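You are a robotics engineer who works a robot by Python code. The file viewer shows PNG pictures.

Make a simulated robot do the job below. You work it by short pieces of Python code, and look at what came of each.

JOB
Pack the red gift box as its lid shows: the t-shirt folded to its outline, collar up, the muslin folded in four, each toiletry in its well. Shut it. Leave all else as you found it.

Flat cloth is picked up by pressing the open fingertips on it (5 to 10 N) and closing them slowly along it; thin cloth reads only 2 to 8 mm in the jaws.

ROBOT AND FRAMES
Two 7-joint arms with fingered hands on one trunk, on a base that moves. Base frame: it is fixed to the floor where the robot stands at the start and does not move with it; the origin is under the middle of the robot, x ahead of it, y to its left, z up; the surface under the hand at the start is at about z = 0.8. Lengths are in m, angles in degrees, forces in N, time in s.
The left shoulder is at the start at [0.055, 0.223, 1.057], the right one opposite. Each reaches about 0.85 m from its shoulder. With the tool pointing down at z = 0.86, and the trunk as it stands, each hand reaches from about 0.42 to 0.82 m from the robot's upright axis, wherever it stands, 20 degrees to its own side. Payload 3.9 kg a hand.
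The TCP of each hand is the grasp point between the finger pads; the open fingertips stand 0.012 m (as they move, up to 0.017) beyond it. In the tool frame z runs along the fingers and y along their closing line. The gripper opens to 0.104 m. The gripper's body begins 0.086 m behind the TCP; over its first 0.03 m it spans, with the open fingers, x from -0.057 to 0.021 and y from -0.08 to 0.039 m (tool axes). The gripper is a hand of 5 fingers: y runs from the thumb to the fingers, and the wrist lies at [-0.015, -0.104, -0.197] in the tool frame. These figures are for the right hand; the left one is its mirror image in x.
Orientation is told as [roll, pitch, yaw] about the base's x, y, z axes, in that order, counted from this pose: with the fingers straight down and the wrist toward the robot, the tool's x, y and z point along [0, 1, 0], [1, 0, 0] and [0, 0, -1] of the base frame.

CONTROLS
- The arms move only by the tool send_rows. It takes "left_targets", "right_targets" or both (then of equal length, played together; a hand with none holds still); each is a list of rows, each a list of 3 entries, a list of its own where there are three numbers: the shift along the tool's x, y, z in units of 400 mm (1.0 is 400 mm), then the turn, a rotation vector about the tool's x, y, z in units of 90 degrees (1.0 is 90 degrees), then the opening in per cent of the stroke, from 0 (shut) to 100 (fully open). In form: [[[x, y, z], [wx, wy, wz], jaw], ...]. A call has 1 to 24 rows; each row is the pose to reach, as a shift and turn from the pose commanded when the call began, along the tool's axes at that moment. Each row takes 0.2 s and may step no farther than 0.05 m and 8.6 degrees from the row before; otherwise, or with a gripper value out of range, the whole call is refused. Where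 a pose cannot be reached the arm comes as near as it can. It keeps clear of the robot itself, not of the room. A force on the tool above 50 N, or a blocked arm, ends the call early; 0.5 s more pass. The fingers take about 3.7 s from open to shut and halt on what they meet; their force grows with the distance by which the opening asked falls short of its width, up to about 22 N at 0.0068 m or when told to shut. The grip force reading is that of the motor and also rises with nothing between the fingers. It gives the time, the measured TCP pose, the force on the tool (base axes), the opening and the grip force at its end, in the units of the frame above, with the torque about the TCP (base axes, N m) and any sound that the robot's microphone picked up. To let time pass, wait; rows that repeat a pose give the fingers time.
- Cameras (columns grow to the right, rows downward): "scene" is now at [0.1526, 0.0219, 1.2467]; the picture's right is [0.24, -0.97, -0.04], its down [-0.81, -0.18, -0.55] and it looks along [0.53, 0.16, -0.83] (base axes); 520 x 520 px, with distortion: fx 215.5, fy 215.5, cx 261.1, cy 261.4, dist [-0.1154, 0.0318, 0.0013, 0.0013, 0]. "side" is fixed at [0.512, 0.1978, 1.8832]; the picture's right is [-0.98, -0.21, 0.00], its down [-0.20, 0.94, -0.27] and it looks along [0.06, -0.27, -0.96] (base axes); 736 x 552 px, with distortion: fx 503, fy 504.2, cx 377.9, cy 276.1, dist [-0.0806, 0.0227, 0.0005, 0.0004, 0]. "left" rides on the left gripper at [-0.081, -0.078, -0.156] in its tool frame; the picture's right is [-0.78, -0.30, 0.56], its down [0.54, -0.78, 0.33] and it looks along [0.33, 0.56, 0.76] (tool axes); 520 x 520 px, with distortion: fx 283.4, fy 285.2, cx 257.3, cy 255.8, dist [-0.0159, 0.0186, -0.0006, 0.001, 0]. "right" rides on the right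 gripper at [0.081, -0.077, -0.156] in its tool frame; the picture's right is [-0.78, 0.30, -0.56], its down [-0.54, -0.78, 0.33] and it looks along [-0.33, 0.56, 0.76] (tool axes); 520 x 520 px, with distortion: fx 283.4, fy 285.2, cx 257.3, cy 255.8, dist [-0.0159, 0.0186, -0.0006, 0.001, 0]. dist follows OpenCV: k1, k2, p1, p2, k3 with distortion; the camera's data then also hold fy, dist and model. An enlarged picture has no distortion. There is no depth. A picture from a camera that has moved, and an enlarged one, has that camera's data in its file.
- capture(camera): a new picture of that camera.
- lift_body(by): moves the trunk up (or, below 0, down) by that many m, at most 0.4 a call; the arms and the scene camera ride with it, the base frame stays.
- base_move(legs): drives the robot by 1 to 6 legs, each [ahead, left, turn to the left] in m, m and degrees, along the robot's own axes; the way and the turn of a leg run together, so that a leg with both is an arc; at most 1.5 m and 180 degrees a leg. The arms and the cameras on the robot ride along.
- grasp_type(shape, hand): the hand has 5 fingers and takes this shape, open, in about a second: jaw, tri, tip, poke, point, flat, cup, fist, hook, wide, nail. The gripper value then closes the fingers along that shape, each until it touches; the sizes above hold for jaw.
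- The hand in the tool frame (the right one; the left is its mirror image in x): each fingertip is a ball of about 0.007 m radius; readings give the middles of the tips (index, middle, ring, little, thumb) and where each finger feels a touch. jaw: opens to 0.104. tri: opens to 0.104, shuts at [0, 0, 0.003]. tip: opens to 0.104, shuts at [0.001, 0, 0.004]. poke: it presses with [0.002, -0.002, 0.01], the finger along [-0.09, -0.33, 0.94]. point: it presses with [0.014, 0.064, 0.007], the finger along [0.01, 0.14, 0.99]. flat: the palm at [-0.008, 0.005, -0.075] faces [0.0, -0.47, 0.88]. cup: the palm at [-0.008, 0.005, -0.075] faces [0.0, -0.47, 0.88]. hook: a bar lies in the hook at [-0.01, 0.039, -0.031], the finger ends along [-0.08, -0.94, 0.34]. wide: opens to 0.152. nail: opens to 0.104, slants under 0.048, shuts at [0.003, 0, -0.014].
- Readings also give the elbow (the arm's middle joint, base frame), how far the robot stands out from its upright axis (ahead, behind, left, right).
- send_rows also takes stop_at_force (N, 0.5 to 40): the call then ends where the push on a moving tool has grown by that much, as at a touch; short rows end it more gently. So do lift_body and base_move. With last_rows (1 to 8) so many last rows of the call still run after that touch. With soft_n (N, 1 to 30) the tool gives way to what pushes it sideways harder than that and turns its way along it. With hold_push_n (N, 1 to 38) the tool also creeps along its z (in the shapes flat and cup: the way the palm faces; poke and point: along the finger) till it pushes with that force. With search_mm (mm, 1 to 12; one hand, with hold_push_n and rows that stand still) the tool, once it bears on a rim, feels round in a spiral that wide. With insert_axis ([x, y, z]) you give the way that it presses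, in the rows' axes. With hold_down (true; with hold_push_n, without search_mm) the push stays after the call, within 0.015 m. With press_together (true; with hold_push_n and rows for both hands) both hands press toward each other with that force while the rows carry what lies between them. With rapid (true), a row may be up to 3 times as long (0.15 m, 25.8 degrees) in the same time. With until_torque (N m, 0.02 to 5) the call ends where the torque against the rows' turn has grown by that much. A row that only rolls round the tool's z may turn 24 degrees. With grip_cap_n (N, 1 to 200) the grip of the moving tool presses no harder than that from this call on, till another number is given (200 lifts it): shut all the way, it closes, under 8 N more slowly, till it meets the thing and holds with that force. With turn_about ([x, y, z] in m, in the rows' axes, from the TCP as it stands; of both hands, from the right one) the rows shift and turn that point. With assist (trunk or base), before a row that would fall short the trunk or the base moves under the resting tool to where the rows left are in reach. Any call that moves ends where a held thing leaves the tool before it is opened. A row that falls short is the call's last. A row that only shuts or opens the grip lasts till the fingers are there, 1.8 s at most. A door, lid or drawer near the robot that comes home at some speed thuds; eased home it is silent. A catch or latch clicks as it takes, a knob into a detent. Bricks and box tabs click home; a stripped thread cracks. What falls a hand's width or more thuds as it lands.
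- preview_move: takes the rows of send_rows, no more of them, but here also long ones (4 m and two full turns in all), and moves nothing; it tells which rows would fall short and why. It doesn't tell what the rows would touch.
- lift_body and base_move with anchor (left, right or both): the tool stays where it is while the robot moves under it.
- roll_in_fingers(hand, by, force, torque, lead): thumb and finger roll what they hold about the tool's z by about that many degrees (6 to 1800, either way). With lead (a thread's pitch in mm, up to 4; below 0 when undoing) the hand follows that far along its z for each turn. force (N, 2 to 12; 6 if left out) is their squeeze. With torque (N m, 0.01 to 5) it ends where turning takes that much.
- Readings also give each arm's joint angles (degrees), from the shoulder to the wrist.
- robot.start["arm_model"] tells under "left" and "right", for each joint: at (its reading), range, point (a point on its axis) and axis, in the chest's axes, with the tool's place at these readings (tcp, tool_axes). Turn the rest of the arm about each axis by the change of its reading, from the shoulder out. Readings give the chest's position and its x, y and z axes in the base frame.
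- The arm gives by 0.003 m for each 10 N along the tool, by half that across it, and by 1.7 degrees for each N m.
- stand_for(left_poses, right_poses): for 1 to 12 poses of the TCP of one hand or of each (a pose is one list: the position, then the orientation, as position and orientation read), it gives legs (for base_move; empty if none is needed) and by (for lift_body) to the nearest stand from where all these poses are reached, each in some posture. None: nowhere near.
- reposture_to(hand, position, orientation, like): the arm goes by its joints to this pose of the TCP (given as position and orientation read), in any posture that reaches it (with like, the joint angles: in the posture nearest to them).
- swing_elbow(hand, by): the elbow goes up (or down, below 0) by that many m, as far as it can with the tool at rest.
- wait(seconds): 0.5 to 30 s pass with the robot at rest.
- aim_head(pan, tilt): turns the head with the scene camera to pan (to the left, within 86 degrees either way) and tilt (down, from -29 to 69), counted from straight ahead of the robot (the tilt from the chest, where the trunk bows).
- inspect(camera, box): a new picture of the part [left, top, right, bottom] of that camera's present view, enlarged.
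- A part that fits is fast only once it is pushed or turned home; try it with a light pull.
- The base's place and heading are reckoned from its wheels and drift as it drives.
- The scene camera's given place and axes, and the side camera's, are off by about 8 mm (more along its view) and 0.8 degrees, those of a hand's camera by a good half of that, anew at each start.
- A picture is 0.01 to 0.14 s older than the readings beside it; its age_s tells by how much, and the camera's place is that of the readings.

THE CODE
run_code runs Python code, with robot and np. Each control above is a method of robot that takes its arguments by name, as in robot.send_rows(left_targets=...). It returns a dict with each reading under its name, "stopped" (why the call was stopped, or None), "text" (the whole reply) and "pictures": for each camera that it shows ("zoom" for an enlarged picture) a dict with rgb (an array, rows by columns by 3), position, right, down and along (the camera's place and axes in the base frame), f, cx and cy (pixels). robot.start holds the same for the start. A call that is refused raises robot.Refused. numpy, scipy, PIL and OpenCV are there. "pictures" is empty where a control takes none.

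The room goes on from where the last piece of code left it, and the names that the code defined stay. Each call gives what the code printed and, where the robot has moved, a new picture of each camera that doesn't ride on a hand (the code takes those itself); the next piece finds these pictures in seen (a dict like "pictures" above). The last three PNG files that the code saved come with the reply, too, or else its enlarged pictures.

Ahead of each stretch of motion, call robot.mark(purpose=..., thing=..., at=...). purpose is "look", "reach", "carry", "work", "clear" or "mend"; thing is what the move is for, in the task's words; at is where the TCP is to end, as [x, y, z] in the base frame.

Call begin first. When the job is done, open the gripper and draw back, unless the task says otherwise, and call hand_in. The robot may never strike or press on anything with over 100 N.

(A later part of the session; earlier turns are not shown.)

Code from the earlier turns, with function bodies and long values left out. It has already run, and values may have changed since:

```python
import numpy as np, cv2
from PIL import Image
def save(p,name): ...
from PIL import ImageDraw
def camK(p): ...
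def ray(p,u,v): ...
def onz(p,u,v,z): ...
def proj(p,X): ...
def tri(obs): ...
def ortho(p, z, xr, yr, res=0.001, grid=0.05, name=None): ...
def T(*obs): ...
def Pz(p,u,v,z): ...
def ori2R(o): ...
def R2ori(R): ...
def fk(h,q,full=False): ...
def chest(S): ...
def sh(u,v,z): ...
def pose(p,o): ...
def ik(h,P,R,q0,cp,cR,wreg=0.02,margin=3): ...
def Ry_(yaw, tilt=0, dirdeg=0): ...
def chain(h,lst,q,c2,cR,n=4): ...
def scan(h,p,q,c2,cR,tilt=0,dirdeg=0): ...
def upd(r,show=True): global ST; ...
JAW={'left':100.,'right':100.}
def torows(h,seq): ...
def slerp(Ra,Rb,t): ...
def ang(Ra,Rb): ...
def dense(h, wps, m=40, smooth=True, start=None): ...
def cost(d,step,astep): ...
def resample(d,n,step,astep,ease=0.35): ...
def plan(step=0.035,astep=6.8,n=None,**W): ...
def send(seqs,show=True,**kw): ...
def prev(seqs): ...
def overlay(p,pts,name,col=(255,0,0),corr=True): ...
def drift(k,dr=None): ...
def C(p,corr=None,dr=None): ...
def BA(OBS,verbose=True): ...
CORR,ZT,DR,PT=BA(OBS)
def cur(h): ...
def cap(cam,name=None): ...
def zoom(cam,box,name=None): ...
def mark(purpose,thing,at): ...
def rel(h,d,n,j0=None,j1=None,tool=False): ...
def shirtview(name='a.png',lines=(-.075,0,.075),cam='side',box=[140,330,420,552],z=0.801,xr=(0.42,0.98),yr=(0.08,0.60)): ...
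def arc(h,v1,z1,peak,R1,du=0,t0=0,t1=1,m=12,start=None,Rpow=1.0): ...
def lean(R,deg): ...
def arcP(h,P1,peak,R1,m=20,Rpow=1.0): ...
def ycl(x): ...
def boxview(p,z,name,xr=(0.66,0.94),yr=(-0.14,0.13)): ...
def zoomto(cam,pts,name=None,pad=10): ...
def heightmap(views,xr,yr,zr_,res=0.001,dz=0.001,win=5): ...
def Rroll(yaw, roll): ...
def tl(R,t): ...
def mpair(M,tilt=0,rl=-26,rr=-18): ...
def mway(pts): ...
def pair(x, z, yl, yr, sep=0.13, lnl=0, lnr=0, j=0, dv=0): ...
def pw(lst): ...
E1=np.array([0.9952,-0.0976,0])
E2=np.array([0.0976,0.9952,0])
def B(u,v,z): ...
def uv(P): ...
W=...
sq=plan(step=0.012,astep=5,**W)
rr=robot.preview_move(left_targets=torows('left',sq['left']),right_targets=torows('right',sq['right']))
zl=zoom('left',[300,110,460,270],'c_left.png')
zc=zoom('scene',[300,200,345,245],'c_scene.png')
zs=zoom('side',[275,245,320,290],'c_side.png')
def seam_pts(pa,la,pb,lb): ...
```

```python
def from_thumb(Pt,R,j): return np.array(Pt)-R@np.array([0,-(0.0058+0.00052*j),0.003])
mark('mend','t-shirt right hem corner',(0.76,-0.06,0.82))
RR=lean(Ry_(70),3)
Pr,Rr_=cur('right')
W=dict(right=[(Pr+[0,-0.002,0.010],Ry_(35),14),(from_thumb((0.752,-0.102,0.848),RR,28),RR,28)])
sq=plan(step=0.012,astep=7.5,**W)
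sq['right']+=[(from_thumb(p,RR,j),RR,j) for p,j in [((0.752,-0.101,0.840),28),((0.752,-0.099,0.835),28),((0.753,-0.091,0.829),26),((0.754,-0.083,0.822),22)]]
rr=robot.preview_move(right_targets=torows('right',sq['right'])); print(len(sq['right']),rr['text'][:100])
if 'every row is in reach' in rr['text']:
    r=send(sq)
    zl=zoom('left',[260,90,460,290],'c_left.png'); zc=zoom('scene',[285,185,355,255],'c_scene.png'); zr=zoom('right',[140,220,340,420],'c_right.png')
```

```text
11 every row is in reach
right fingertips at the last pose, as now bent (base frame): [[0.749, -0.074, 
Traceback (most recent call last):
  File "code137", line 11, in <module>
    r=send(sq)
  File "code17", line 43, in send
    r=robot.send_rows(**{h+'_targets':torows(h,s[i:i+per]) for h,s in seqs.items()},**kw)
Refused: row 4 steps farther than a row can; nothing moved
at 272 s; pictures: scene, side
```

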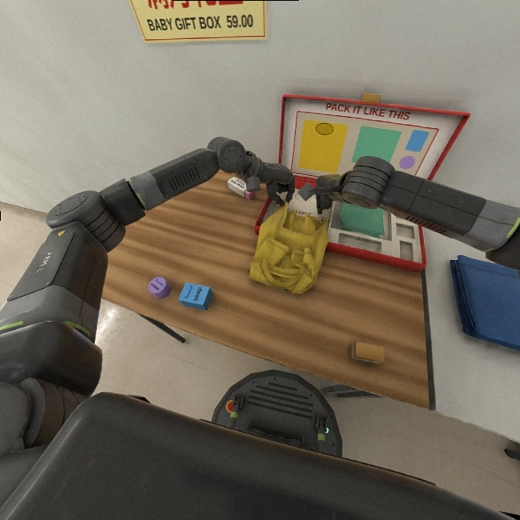

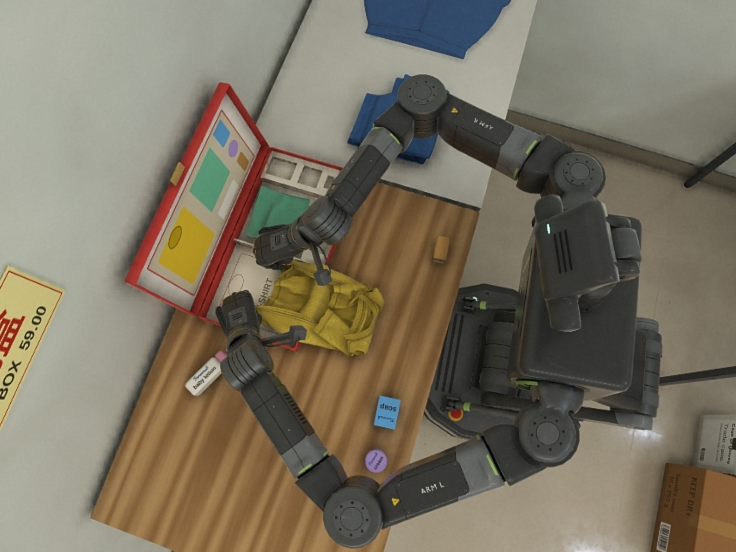

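```python
sq=plan(step=0.012,astep=6,**W)
sq['right']+=[(from_thumb(p,RR,j),RR,j) for p,j in [((0.752,-0.101,0.840),28),((0.752,-0.099,0.835),28),((0.753,-0.091,0.829),26),((0.754,-0.083,0.822),22)]]
r=send(sq); print(r['right_fingertips'])
zl=zoom('left',[260,90,460,290],'c_left.png'); zc=zoom('scene',[285,185,355,255],'c_scene.png'); zr=zoom('right',[140,220,340,420],'c_right.png')
```

```text
t 276.4 stopped: None
  left [0.8022, 0.0404, 0.8323] [-0.5, -10.3, -54.7] F [0.5, 0.2, 0.0] w 0.0055 g 21.8 q [87.8, 36.7, -80.3, 80.1, 93.6, -45.2, -17.3]
  right [0.7564, -0.0646, 0.8269] [-0.1, 2.9, 70.2] F [-0.1, 0.0, 0.1] w 0.0218 g 0.0 q [90.9, 23.2, -81.3, 76.0, 92.7, -61.1, -20.8]
[[0.0002, 0.0186, 0.0038], [-0.0085, -0.0043, -0.0472], [-0.0248, -0.0073, -0.0544], [-0.0365, -0.0077, -0.0619], [0.0002, -0.0194, 0.0025]]
at 276 s; pictures: scene, side, c_left.png, c_scene.png, c_right.png
```

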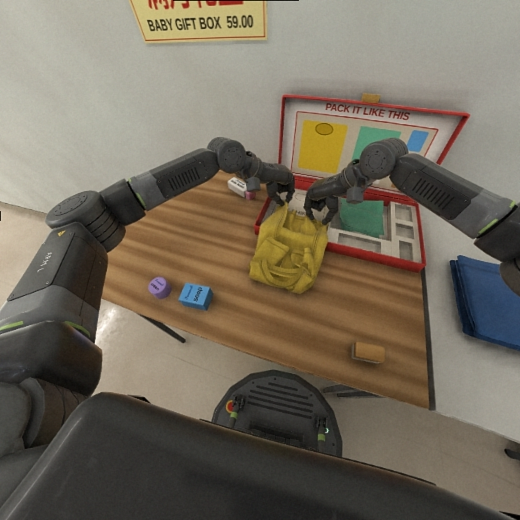

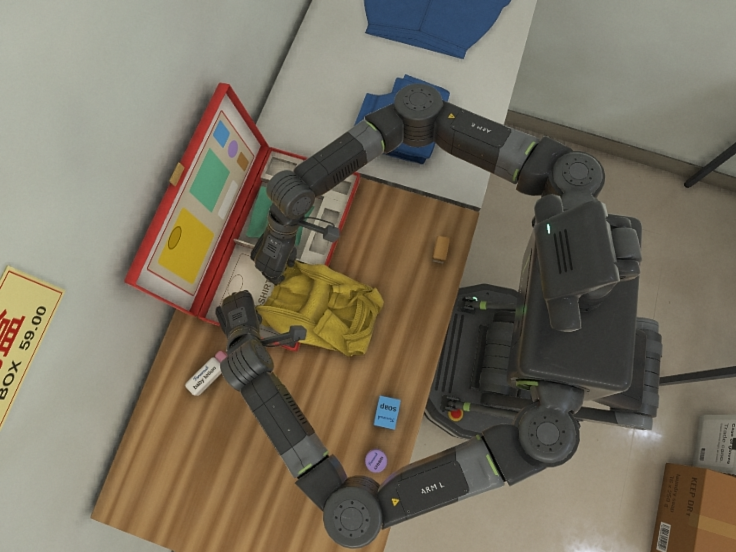

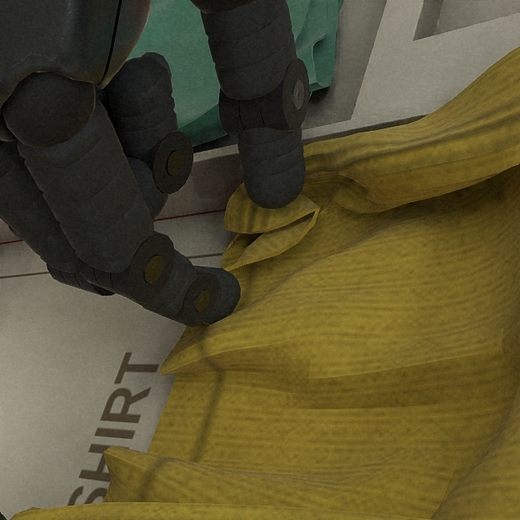

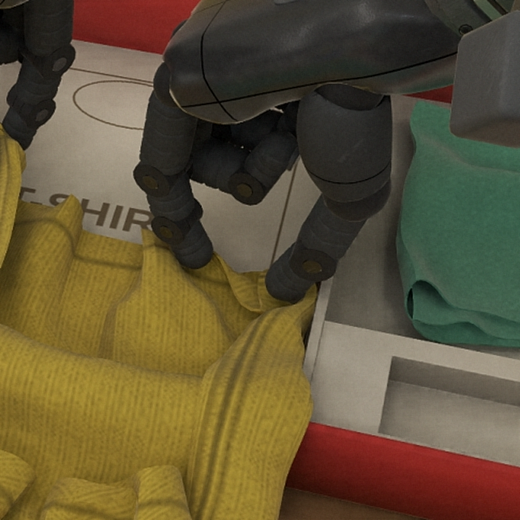

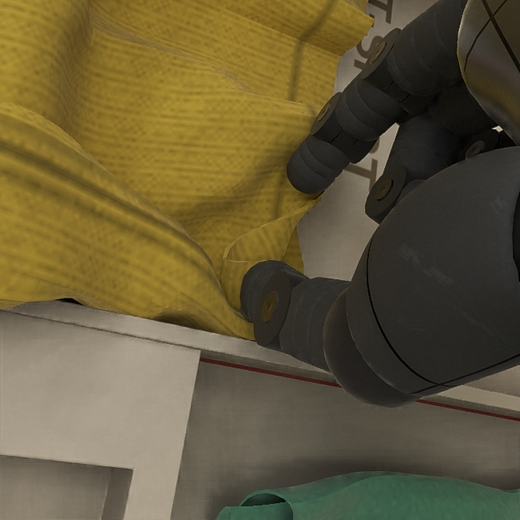

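```python
RR=lean(Ry_(70),1)
sq={'right':[(from_thumb(p,RR,j),RR,j) for p,j in [((0.754,-0.081,0.819),17),((0.754,-0.079,0.816),14),((0.754,-0.077,0.814),13)]]}
P0=sq['right'][-1][0]
sq['right']+=[(P0+[0,0.0005*k,0],RR,j) for k,j in enumerate([13,13,11,9,7,5,3,1,0,0])]
r=send(sq,hold_push_n=5); print(r['right_fingertips'])
zl=zoom('left',[260,90,460,290],'c_left.png'); zc=zoom('scene',[285,185,355,255],'c_scene.png'); zr=zoom('right',[140,220,340,420],'c_right.png')
```

```text
t 279.8 stopped: None
  left [0.8019, 0.0402, 0.8324] [-0.5, -10.3, -54.7] F [0.3, 0.2, -0.1] w 0.0055 g 21.6 q [87.7, 36.6, -80.3, 80.0, 93.7, -45.2, -17.5]
  right [0.7559, -0.0586, 0.8161] [-0.1, 1.1, 69.7] F [-1.0, -1.7, 5.2] w 0.0047 g 22.2 q [89.0, 23.3, -80.9, 76.6, 91.5, -58.4, -20.5]
[[0.0018, 0.005, 0.0015], [-0.0079, -0.0011, -0.0587], [-0.0235, -0.0043, -0.0658], [-0.0375, -0.0044, -0.0705], [-0.0013, -0.0037, 0.0007]]
at 280 s; pictures: scene, side, c_left.png, c_scene.png, c_right.png
```

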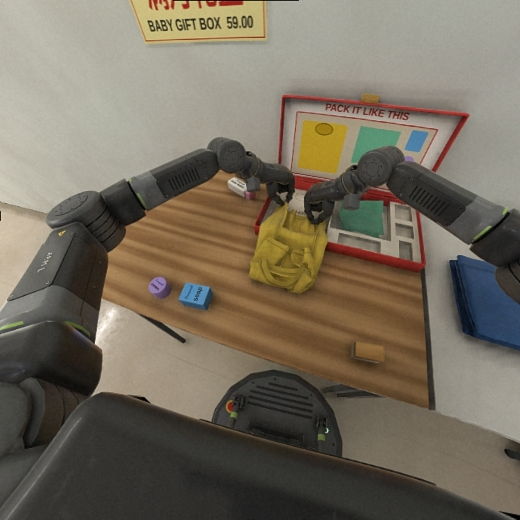

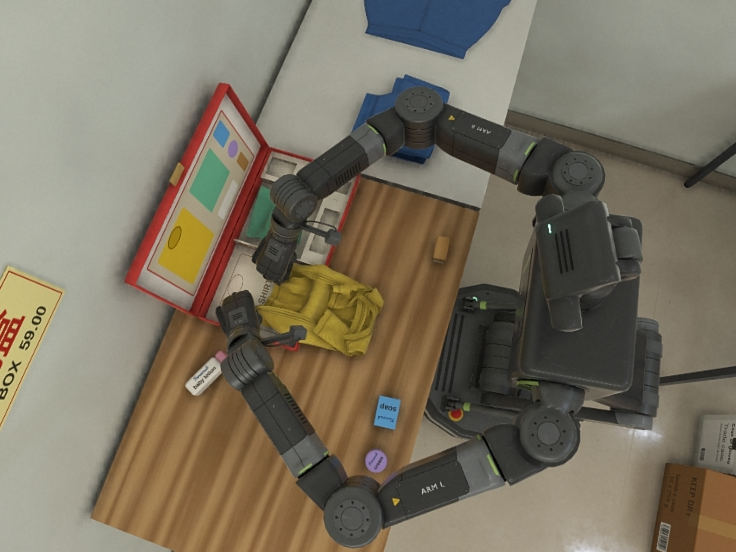

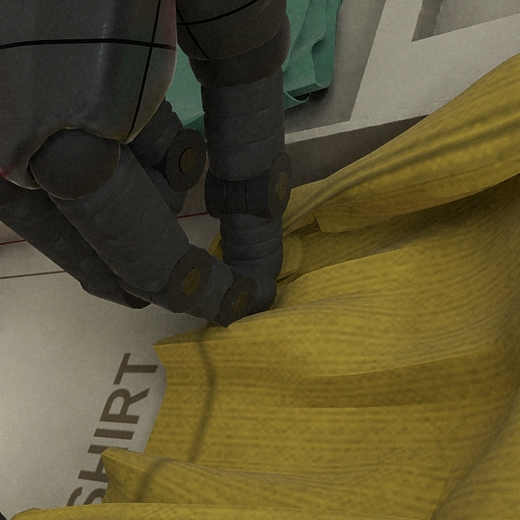

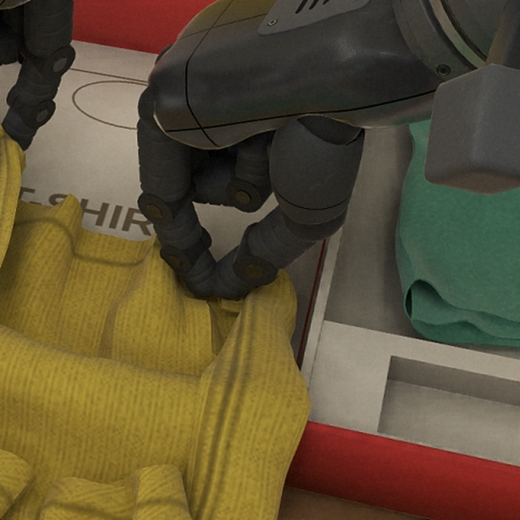

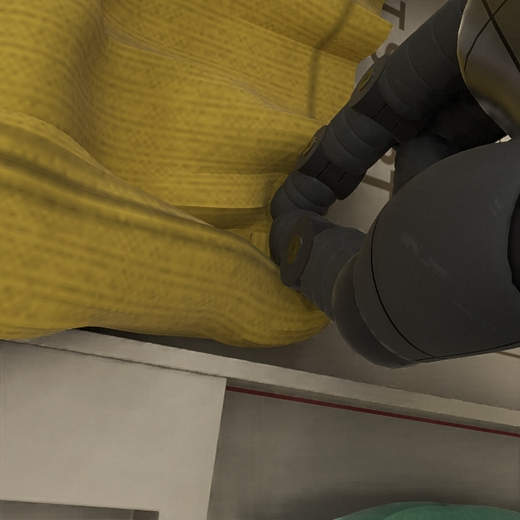

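```python
mark('work','t-shirt hem',B(0.865,0.11,0.83))
W=dict(left=[(B(0.799,0.116,0.833),lean(Ry_(-55),-11),0),(B(0.803,0.116,0.835),lean(Ry_(-56),-14),0),(B(0.812,0.114,0.837),lean(Ry_(-56),-17),0),(B(0.835,0.112,0.838),lean(Ry_(-56),-18),0)],
       right=[(B(0.762,0.014,0.826),lean(Ry_(68),0),0),(B(0.775,0.020,0.836),lean(Ry_(62),-6),0),(B(0.80,0.028,0.840),lean(Ry_(54),-13),0),(B(0.828,0.032,0.840),lean(Ry_(50),-17),0)])
n=4
def fine(W,k=3):
    out={}
    for h,w in W.items():
        P,R=cur(h); j=JAW[h]; s=[]
        for (P1,R1,j1) in w:
            for i in range(1,k+1): s.append((P+(np.array(P1)-P)*i/k,slerp(R,R1,i/k),j+(j1-j)*i/k))
            P,R,j=np.array(P1),R1,j1
        out[h]=s
    return out
sq=fine(W,3)
rr=robot.preview_move(left_targets=torows('left',sq['left']),right_targets=torows('right',sq['right'])); print(rr['text'][:100])
if 'every row is in reach' in rr['text']:
    r=send(sq)
    pl=cap('left','c_left.png'); zc=zoom('scene',[245,165,365,285],'c_scene.png'); zs=zoom('side',[215,225,385,375],'c_side.png')
```

```text
every row is in reach
left fingertips at the last pose, as now bent (base frame): [[0.844, 0.025, 0.
t 281.2 stopped: stopped in row 5 (right hand): the held thing left the tool; the commanded pose is now the measured one
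  left [0.8073, 0.04, 0.8338] [0.1, -12.9, -55.5] F [0.4, 0.0, -0.1] w 0.0055 g 21.8 q [86.4, 37.0, -78.8, 79.7, 94.9, -43.4, -20.7]
  right [0.7659, -0.0539, 0.8296] [0.2, -3.7, 64.4] F [-0.1, 0.0, -0.3] w 0.0 g 13.6 q [88.5, 25.0, -79.6, 79.0, 88.9, -54.1, -14.4]
at 281 s; pictures: scene, side, c_left.png, c_scene.png, c_side.png
```

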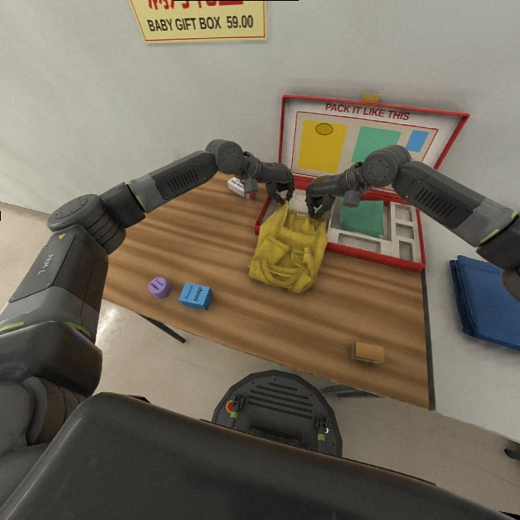

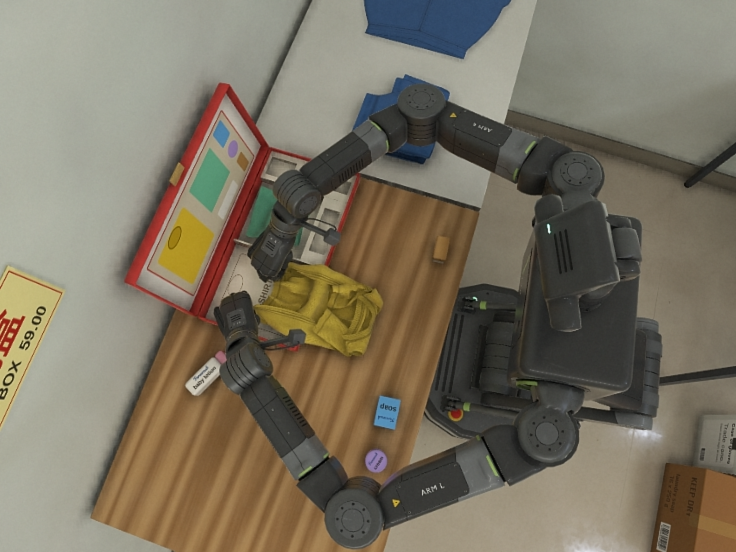

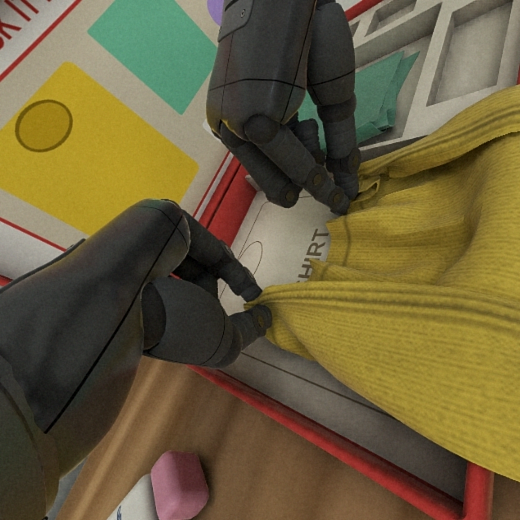

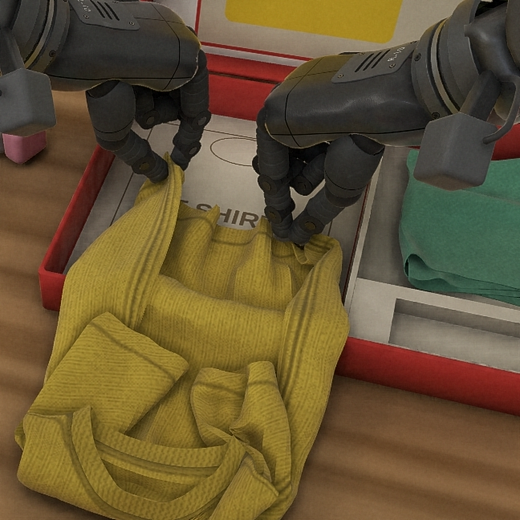

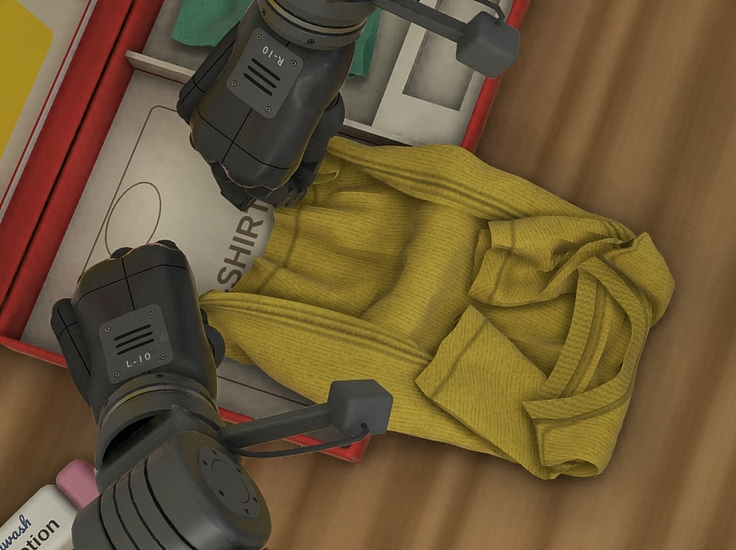

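```python
zl=zoom('left',[290,110,450,270],'c_left.png'); zc=zoom('scene',[295,195,345,245],'c_scene.png'); zr=zoom('right',[160,240,340,420],'c_right.png')
```

```text
at 281 s; pictures: c_left.png, c_scene.png, c_right.png
```

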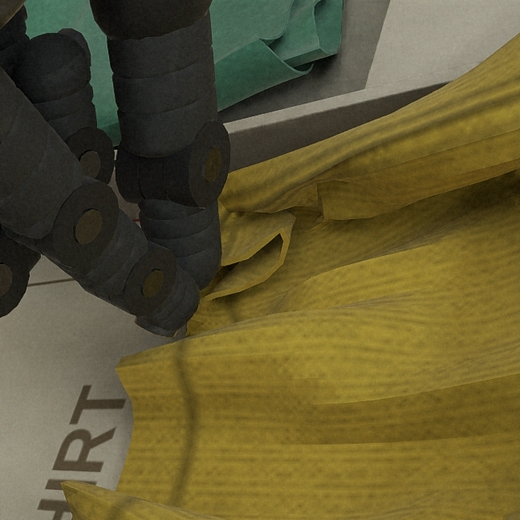

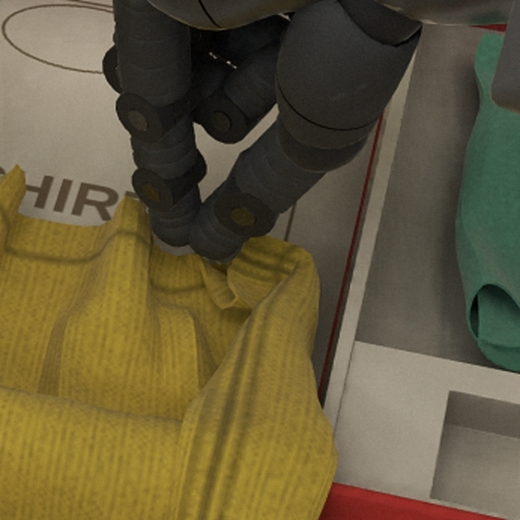

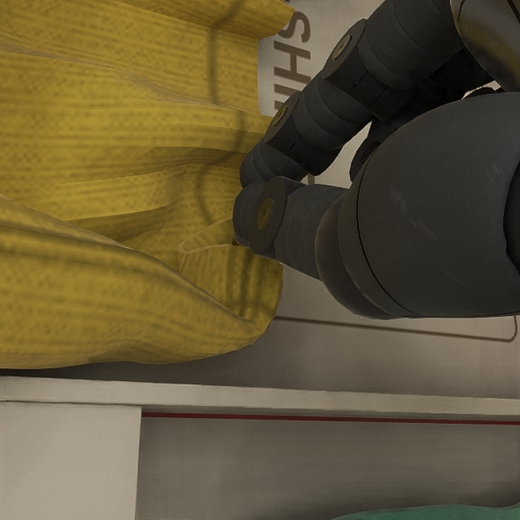

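```python
mark('mend','t-shirt right hem corner',(0.755,-0.073,0.817))
RR=lean(Ry_(16),-2); PR=np.array([0.755,-0.0725,0.82])
Pr,Rr_=cur('right')
W=dict(right=[(Pr+[0,-0.004,0.016],Ry_(48),12),(PR+[0,0,0.030],RR,29)])
sq=plan(step=0.012,astep=6,**W)
sq['right']+=[(PR+[0,0,d],RR,29) for d in (0.021,0.012,0.005,0.0)]
r=send(sq)
if not r['stopped']:
    js=[29,29,29,26,23,20,17,14,11,8,5,2,0,0]
    r=send({'right':[(PR+[0,0,-0.003],RR,j) for j in js]},hold_push_n=7); print(r['right_fingertips'])
zl=zoom('left',[290,110,450,270],'c_left.png'); zc=zoom('scene',[285,185,355,255],'c_scene.png'); zr=zoom('right',[160,240,340,420],'c_right.png')
```

```text
t 285.3 stopped: None
  left [0.8073, 0.04, 0.8339] [0.1, -12.9, -55.5] F [0.5, 0.1, -0.2] w 0.0055 g 21.9 q [86.5, 37.0, -78.8, 79.7, 94.9, -43.5, -20.6]
  right [0.7544, -0.0678, 0.8195] [-0.1, -2.0, 16.2] F [-0.4, -1.0, 3.2] w 0.0312 g 0.1 q [92.3, 24.7, -88.5, 95.7, 49.8, -68.1, 61.8]
t 290.0 stopped: None
  left [0.8073, 0.0405, 0.834] [0.1, -12.9, -55.5] F [0.4, 0.3, -0.1] w 0.0055 g 21.8 q [86.4, 37.0, -78.8, 79.6, 94.9, -43.5, -20.7]
  right [0.7533, -0.0678, 0.8151] [0.0, -2.3, 15.8] F [-0.9, 0.4, 7.5] w 0.007 g 22.0 q [91.6, 24.8, -88.5, 96.0, 48.7, -68.0, 62.5]
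[[0.0016, 0.0045, 0.0025], [-0.0074, -0.002, -0.0583], [-0.0253, -0.0047, -0.0647], [-0.0367, -0.0059, -0.071], [-0.0029, -0.0019, 0.0005]]
at 290 s; pictures: scene, side, c_left.png, c_scene.png, c_right.png
```

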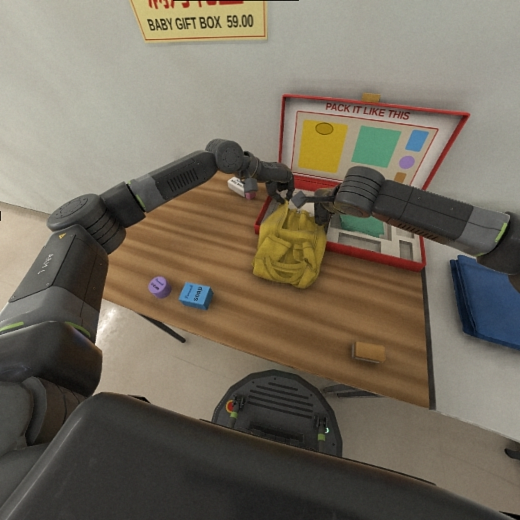

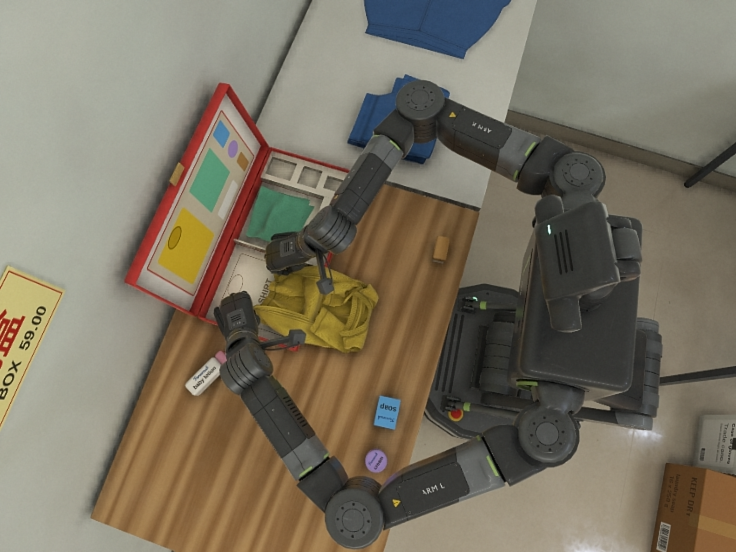

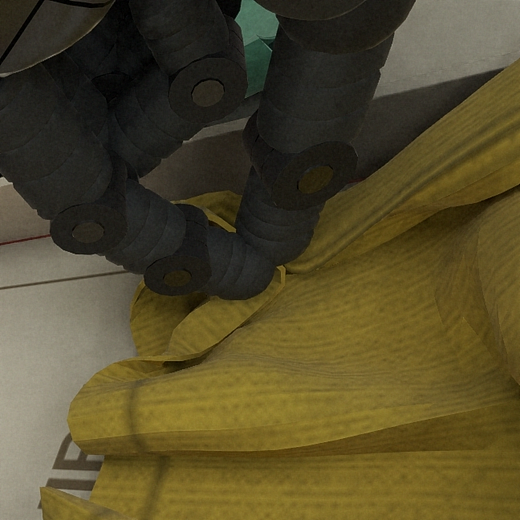

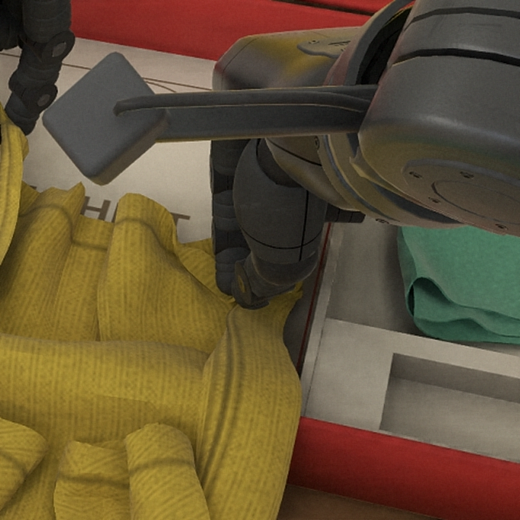

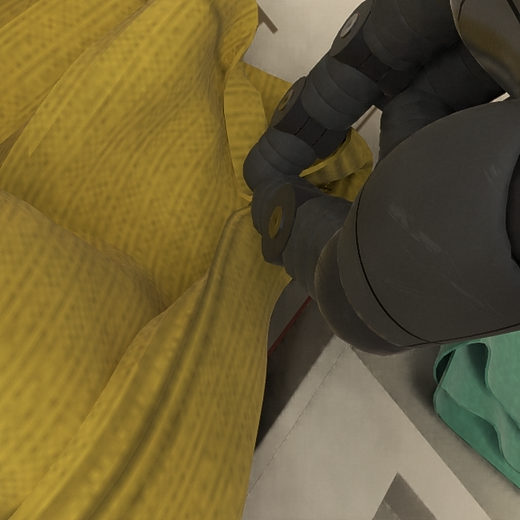

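```python
mark('work','t-shirt hem',B(0.865,0.11,0.83))
print(uv(cur('left')[0]),uv(cur('right')[0]))
W=dict(left=[(B(0.802,0.116,0.834),lean(Ry_(-56),-13),0),(B(0.806,0.116,0.835),lean(Ry_(-56),-14),0),(B(0.818,0.114,0.837),lean(Ry_(-56),-17),0),(B(0.838,0.112,0.838),lean(Ry_(-56),-18),0)],
       right=[(B(0.760,0.005,0.824),lean(Ry_(18),-3),0),(B(0.769,0.013,0.834),lean(Ry_(28),-7),0),(B(0.788,0.024,0.839),lean(Ry_(38),-12),0),(B(0.812,0.031,0.840),lean(Ry_(45),-16),0)])
sq=fine(W,3)
r=send(sq)
pl=cap('left','c_left.png'); zc=zoom('scene',[245,165,365,285],'c_scene.png'); zs=zoom('side',[215,225,385,375],'c_side.png')
```

```text
[0.8018 0.1163 0.834 ] [0.7586 0.0033 0.8151]
t 292.9 stopped: None
  left [0.8429, 0.0318, 0.8381] [0.1, -18.1, -56.2] F [0.4, 0.0, -0.4] w 0.0055 g 22.1 q [83.6, 32.5, -73.8, 70.1, 100.6, -42.3, -31.9]
  right [0.8096, -0.0473, 0.8358] [0.3, -15.7, 45.1] F [0.1, 0.0, -0.2] w 0.0055 g 22.1 q [90.4, 27.5, -87.3, 83.6, 68.0, -36.4, 18.6]
at 293 s; pictures: scene, side, c_left.png, c_scene.png, c_side.png
```

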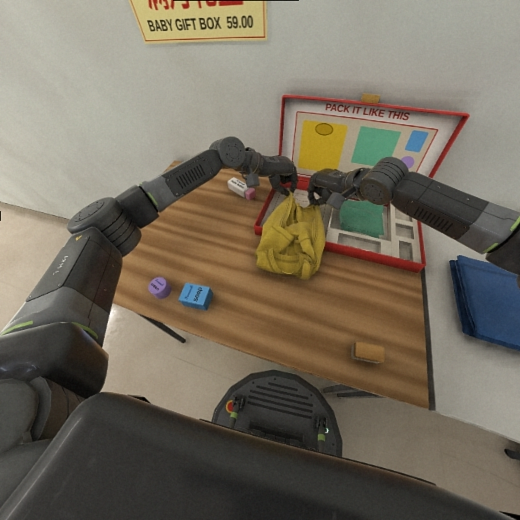

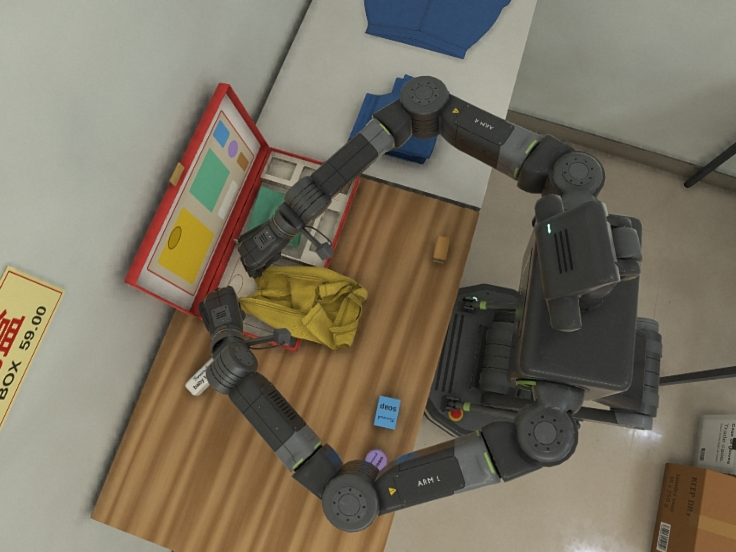

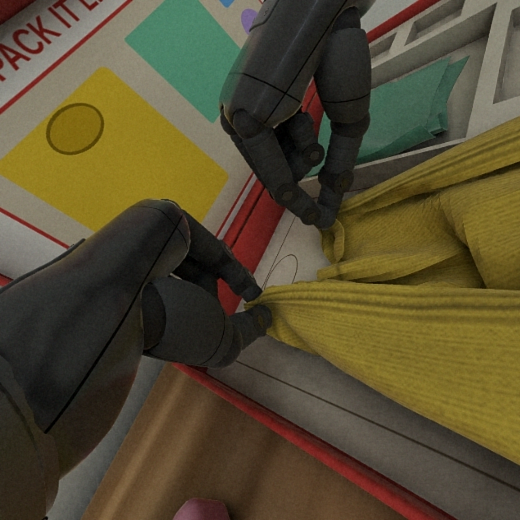

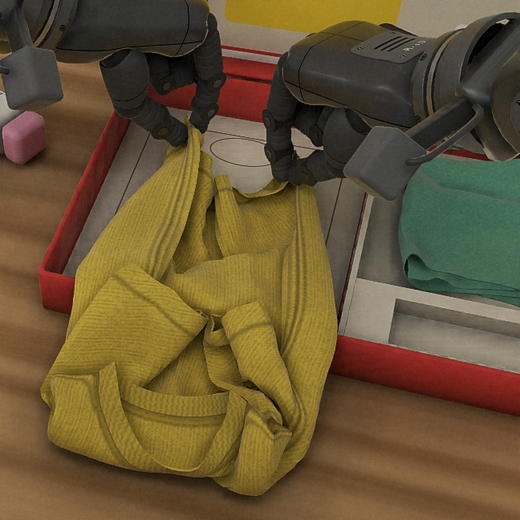

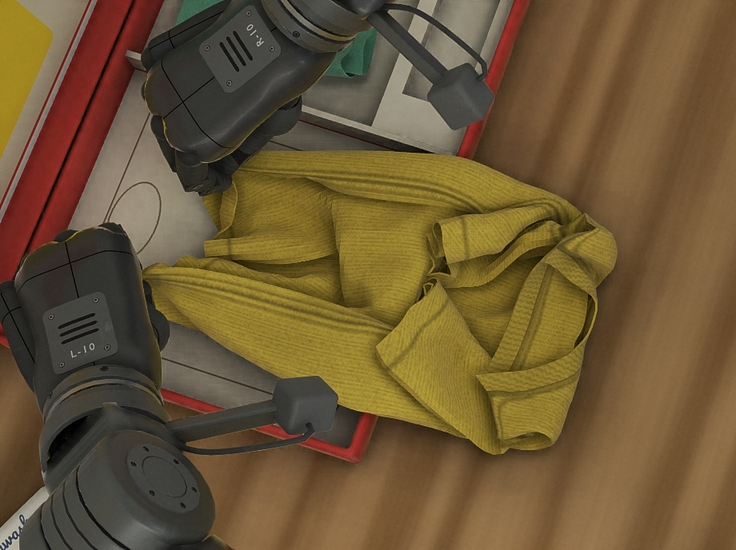

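```python
def handpts(h,P,R):
    s=1 if h=='left' else -1
    L=[(0.044,0.02,-0.035),(0.05,0.035,-0.05),(0.055,0.04,-0.07),(0.057,0.039,-0.09),(0.058,-0.02,-0.11),(0.03,0.04,-0.05),(0.0,0.04,-0.04),(0.0,0.025,-0.015),(0,-0.037,-0.025)]
    return np.array([uv(np.array(P)+R@np.array([s*a,b,c])) for a,b,c in L])
print(handpts('left',B(0.868,0.122,0.825),lean(Ry_(-45),-20)))
print(handpts('right',B(0.85,0.012,0.825),lean(Ry_(40),-18)))
for k in ['lidell','lidcream']: print(uv(PT[k]))
print(uv((0.979,0.072,1.051)),uv((0.931,-0.359,1.051)))
```

```text
[[0.9012 0.1517 0.8647]
 [0.9119 0.1506 0.884 ]
 [0.9134 0.1558 0.9045]
 [0.9087 0.1623 0.9229]
 [0.8612 0.2026 0.9215]
 [0.9028 0.1322 0.8857]
 [0.8864 0.1068 0.8763]
 [0.8821 0.1103 0.8476]
 [0.8345 0.1495 0.8358]]
[[ 0.8871 -0.0129  0.8645]
 [ 0.8982 -0.0102  0.8834]
 [ 0.9007 -0.0148  0.9039]
 [ 0.8972 -0.0212  0.9226]
 [ 0.8543 -0.0665  0.9234]
 [ 0.8872  0.0072  0.8849]
 [ 0.8679  0.0303  0.8754]
 [ 0.8633  0.0257  0.847 ]
 [ 0.8199 -0.0187  0.8373]]
[0.9517 0.0514 0.9803]
[ 0.9429 -0.1851  0.9294]
[0.9673 0.1672 1.051 ] [ 0.9616 -0.2664  1.051 ]
at 293 s; pictures: none, as the robot has not moved
```

```python
W=dict(left=[(B(0.852,0.117,0.835),lean(Ry_(-48),-20),0),(B(0.865,0.121,0.827),lean(Ry_(-42),-21),0)],
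       right=[(B(0.834,0.021,0.836),lean(Ry_(40),-16),0),(B(0.853,0.013,0.827),lean(Ry_(34),-16),0)])
sq=fine(W,3)
rr=robot.preview_move(left_targets=torows('left',sq['left']),right_targets=torows('right',sq['right'])); print(rr['text'][:200])
if 'every row is in reach' in rr['text']:
    r=send(sq)
    pl=cap('left','c_left.png'); zc=zoom('scene',[245,165,365,285],'c_scene.png'); zs=zoom('side',[200,225,370,375],'c_side.png')
```

```text
every row is in reach
left fingertips at the last pose, as now bent (base frame): [[0.877, 0.033, 0.827], [0.859, 0.061, 0.88], [0.867, 0.077, 0.887], [0.872, 0.088, 0.89], [0.866, 0.042, 0.824]]
righ
t 294.8 stopped: None
  left [0.8707, 0.0397, 0.8272] [0.0, -20.8, -41.9] F [0.2, -0.2, 0.0] w 0.0055 g 22.2 q [85.4, 33.3, -81.1, 72.6, 84.2, -30.0, -6.7]
  right [0.8478, -0.0675, 0.8269] [-0.2, -16.4, 33.8] F [-0.2, 0.3, 0.0] w 0.0055 g 21.5 q [88.7, 25.5, -85.8, 79.1, 55.1, -39.0, 32.4]
at 295 s; pictures: scene, side, c_left.png, c_scene.png, c_side.png
```

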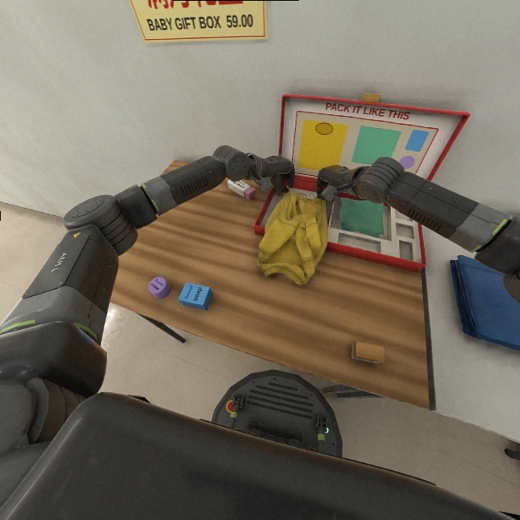

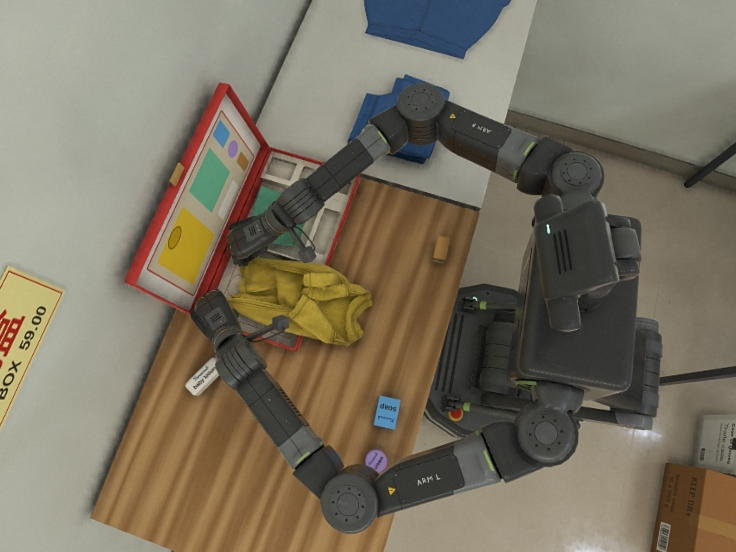

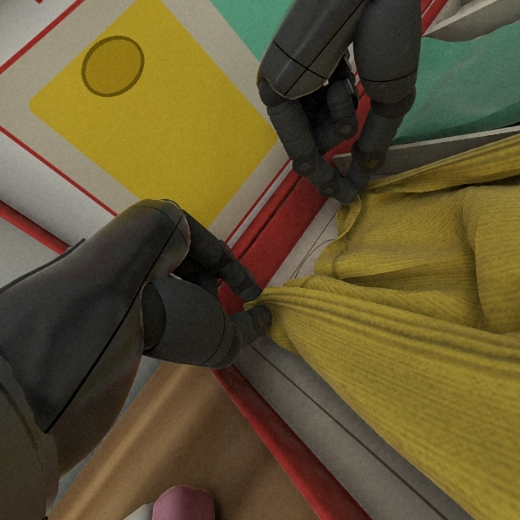

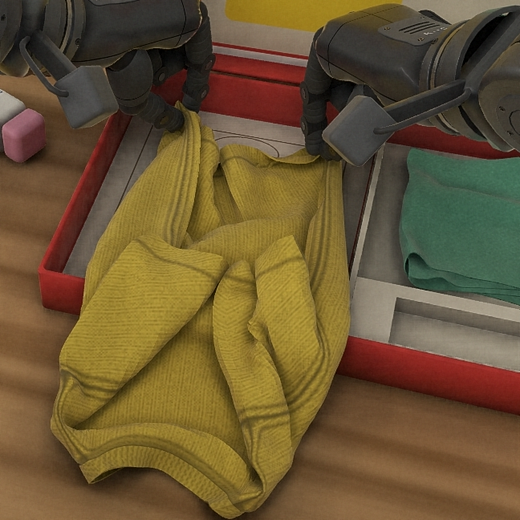

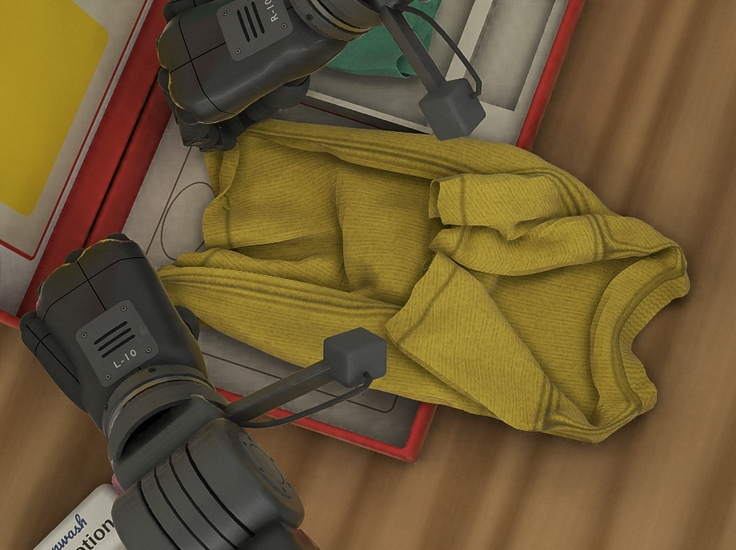

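```python
RL=lean(Ry_(-38),-20); RR=lean(Ry_(32),-15)
W=dict(left=[(B(0.866,0.126,0.824),RL,0)],right=[(B(0.868,0.011,0.824),RR,0)])
sq=fine(W,3)
Pl=B(0.866,0.126,0.824); Pr=B(0.868,0.011,0.824)
for d,j in [((0,0,0),7),((0,0,0.001),13),((-0.001,0,0.003),17),((-0.002,0,0.010),19),((-0.004,0,0.022),20),((-0.010,0,0.040),20),((-0.022,0,0.058),20)]:
    sq['left'].append((Pl+d,RL,j)); sq['right'].append((Pr+d,RR,j))
r=send({h:s[:3] for h,s in sq.items()},show=False)
mark('clear','t-shirt hem',Pl+[-0.02,0,0.06])
r=send({h:s[3:] for h,s in sq.items()})
pl=cap('left','c_left.png'); zc=zoom('scene',[245,165,365,285],'c_scene.png'); zs=zoom('side',[210,225,380,375],'c_side.png')
```

```text
t 298.0 stopped: None
  left [0.8506, 0.0443, 0.8823] [-0.1, -20.1, -37.8] F [0.6, 0.0, -0.2] w 0.0175 g 0.0 q [90.4, 37.3, -80.7, 82.6, 73.1, -36.4, 11.2]
  right [0.841, -0.0703, 0.882] [-0.4, -15.0, 31.8] F [0.0, 0.1, -0.2] w 0.0211 g 0.0 q [94.4, 26.2, -84.7, 82.1, 58.7, -46.3, 34.1]
at 298 s; pictures: scene, side, c_left.png, c_scene.png, c_side.png
```

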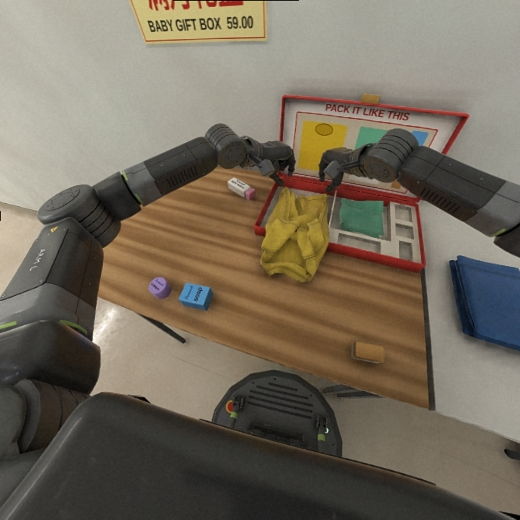

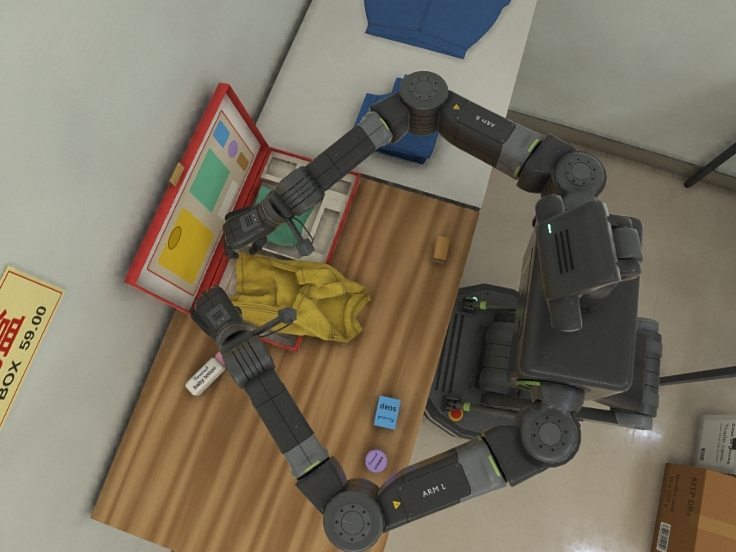

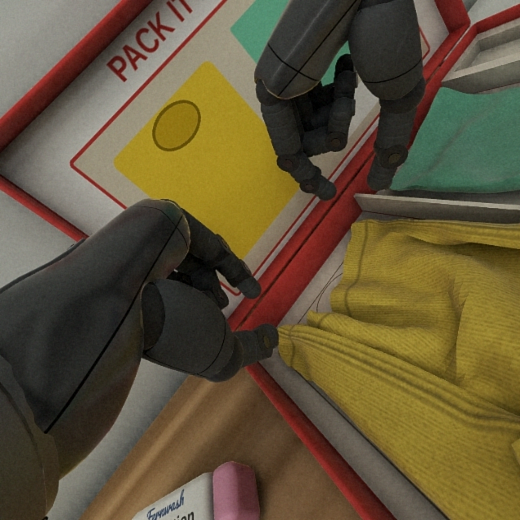

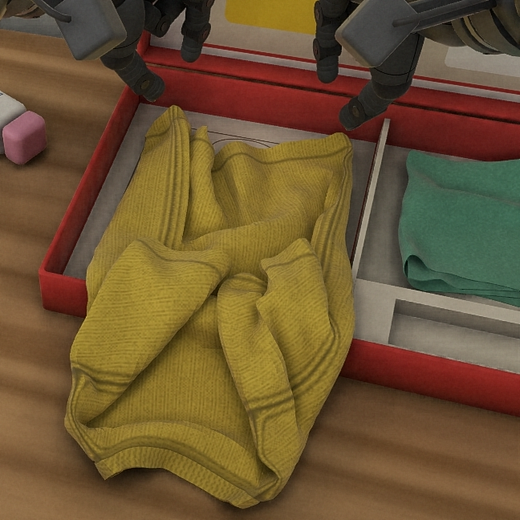

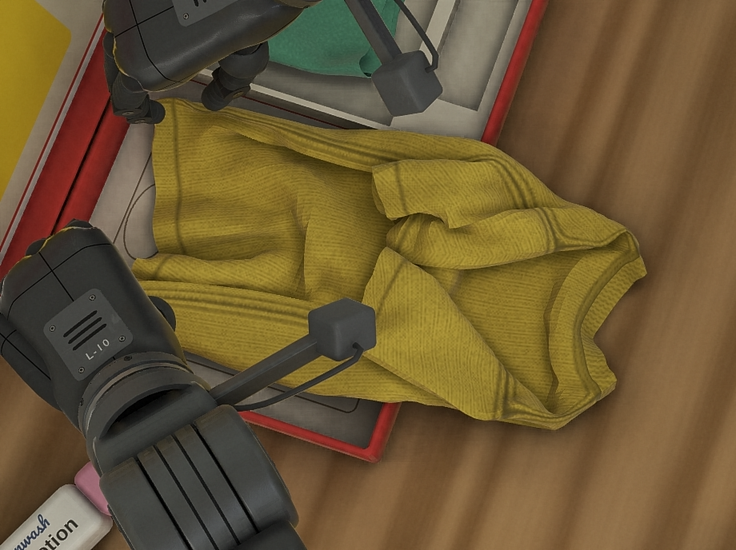

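```python
def uvview(p,z,name,ur=(0.54,0.92),vr=(-0.05,0.19),res=0.0005):
    us=np.arange(ur[1],ur[0],-res); vs=np.arange(vr[1],vr[0],-res); U,V=np.meshgrid(us,vs,indexing='ij')
    P=U.ravel()[:,None]*E1+V.ravel()[:,None]*E2+[0,0,z]; q=proj(C(p),P).astype(np.float32)
    I=Image.fromarray(cv2.remap(p['rgb'],q[:,0].reshape(U.shape),q[:,1].reshape(U.shape),cv2.INTER_CUBIC)); D=ImageDraw.Draw(I,'RGBA')
    for u in np.arange(np.ceil(ur[0]/0.02)*0.02,ur[1],0.02): r_=(ur[1]-u)/res; D.line([0,r_,I.size[0],r_],fill=(255,255,255,60)); D.text((2,r_-11),'%.2f'%u)
    for v in np.arange(np.ceil(vr[0]/0.02)*0.02,vr[1],0.02): c_=(vr[1]-v)/res; D.line([c_,0,c_,I.size[1]],fill=(255,255,255,60)); D.text((c_+2,2),'%.2f'%v)
    f=lambda u,v:((vr[1]-v)/res,(ur[1]-u)/res)
    D.line([f(0.882,0.144),f(0.882,-0.006),f(0.705,-0.006),f(0.705,0.144),f(0.882,0.144)],fill=(255,0,0,255)); I.save(name); return I
uvview(zs,0.82,'o1.png'); uvview(zc,0.82,'o2.png')
```

```text
at 298 s; pictures: o1.png, o2.png
```

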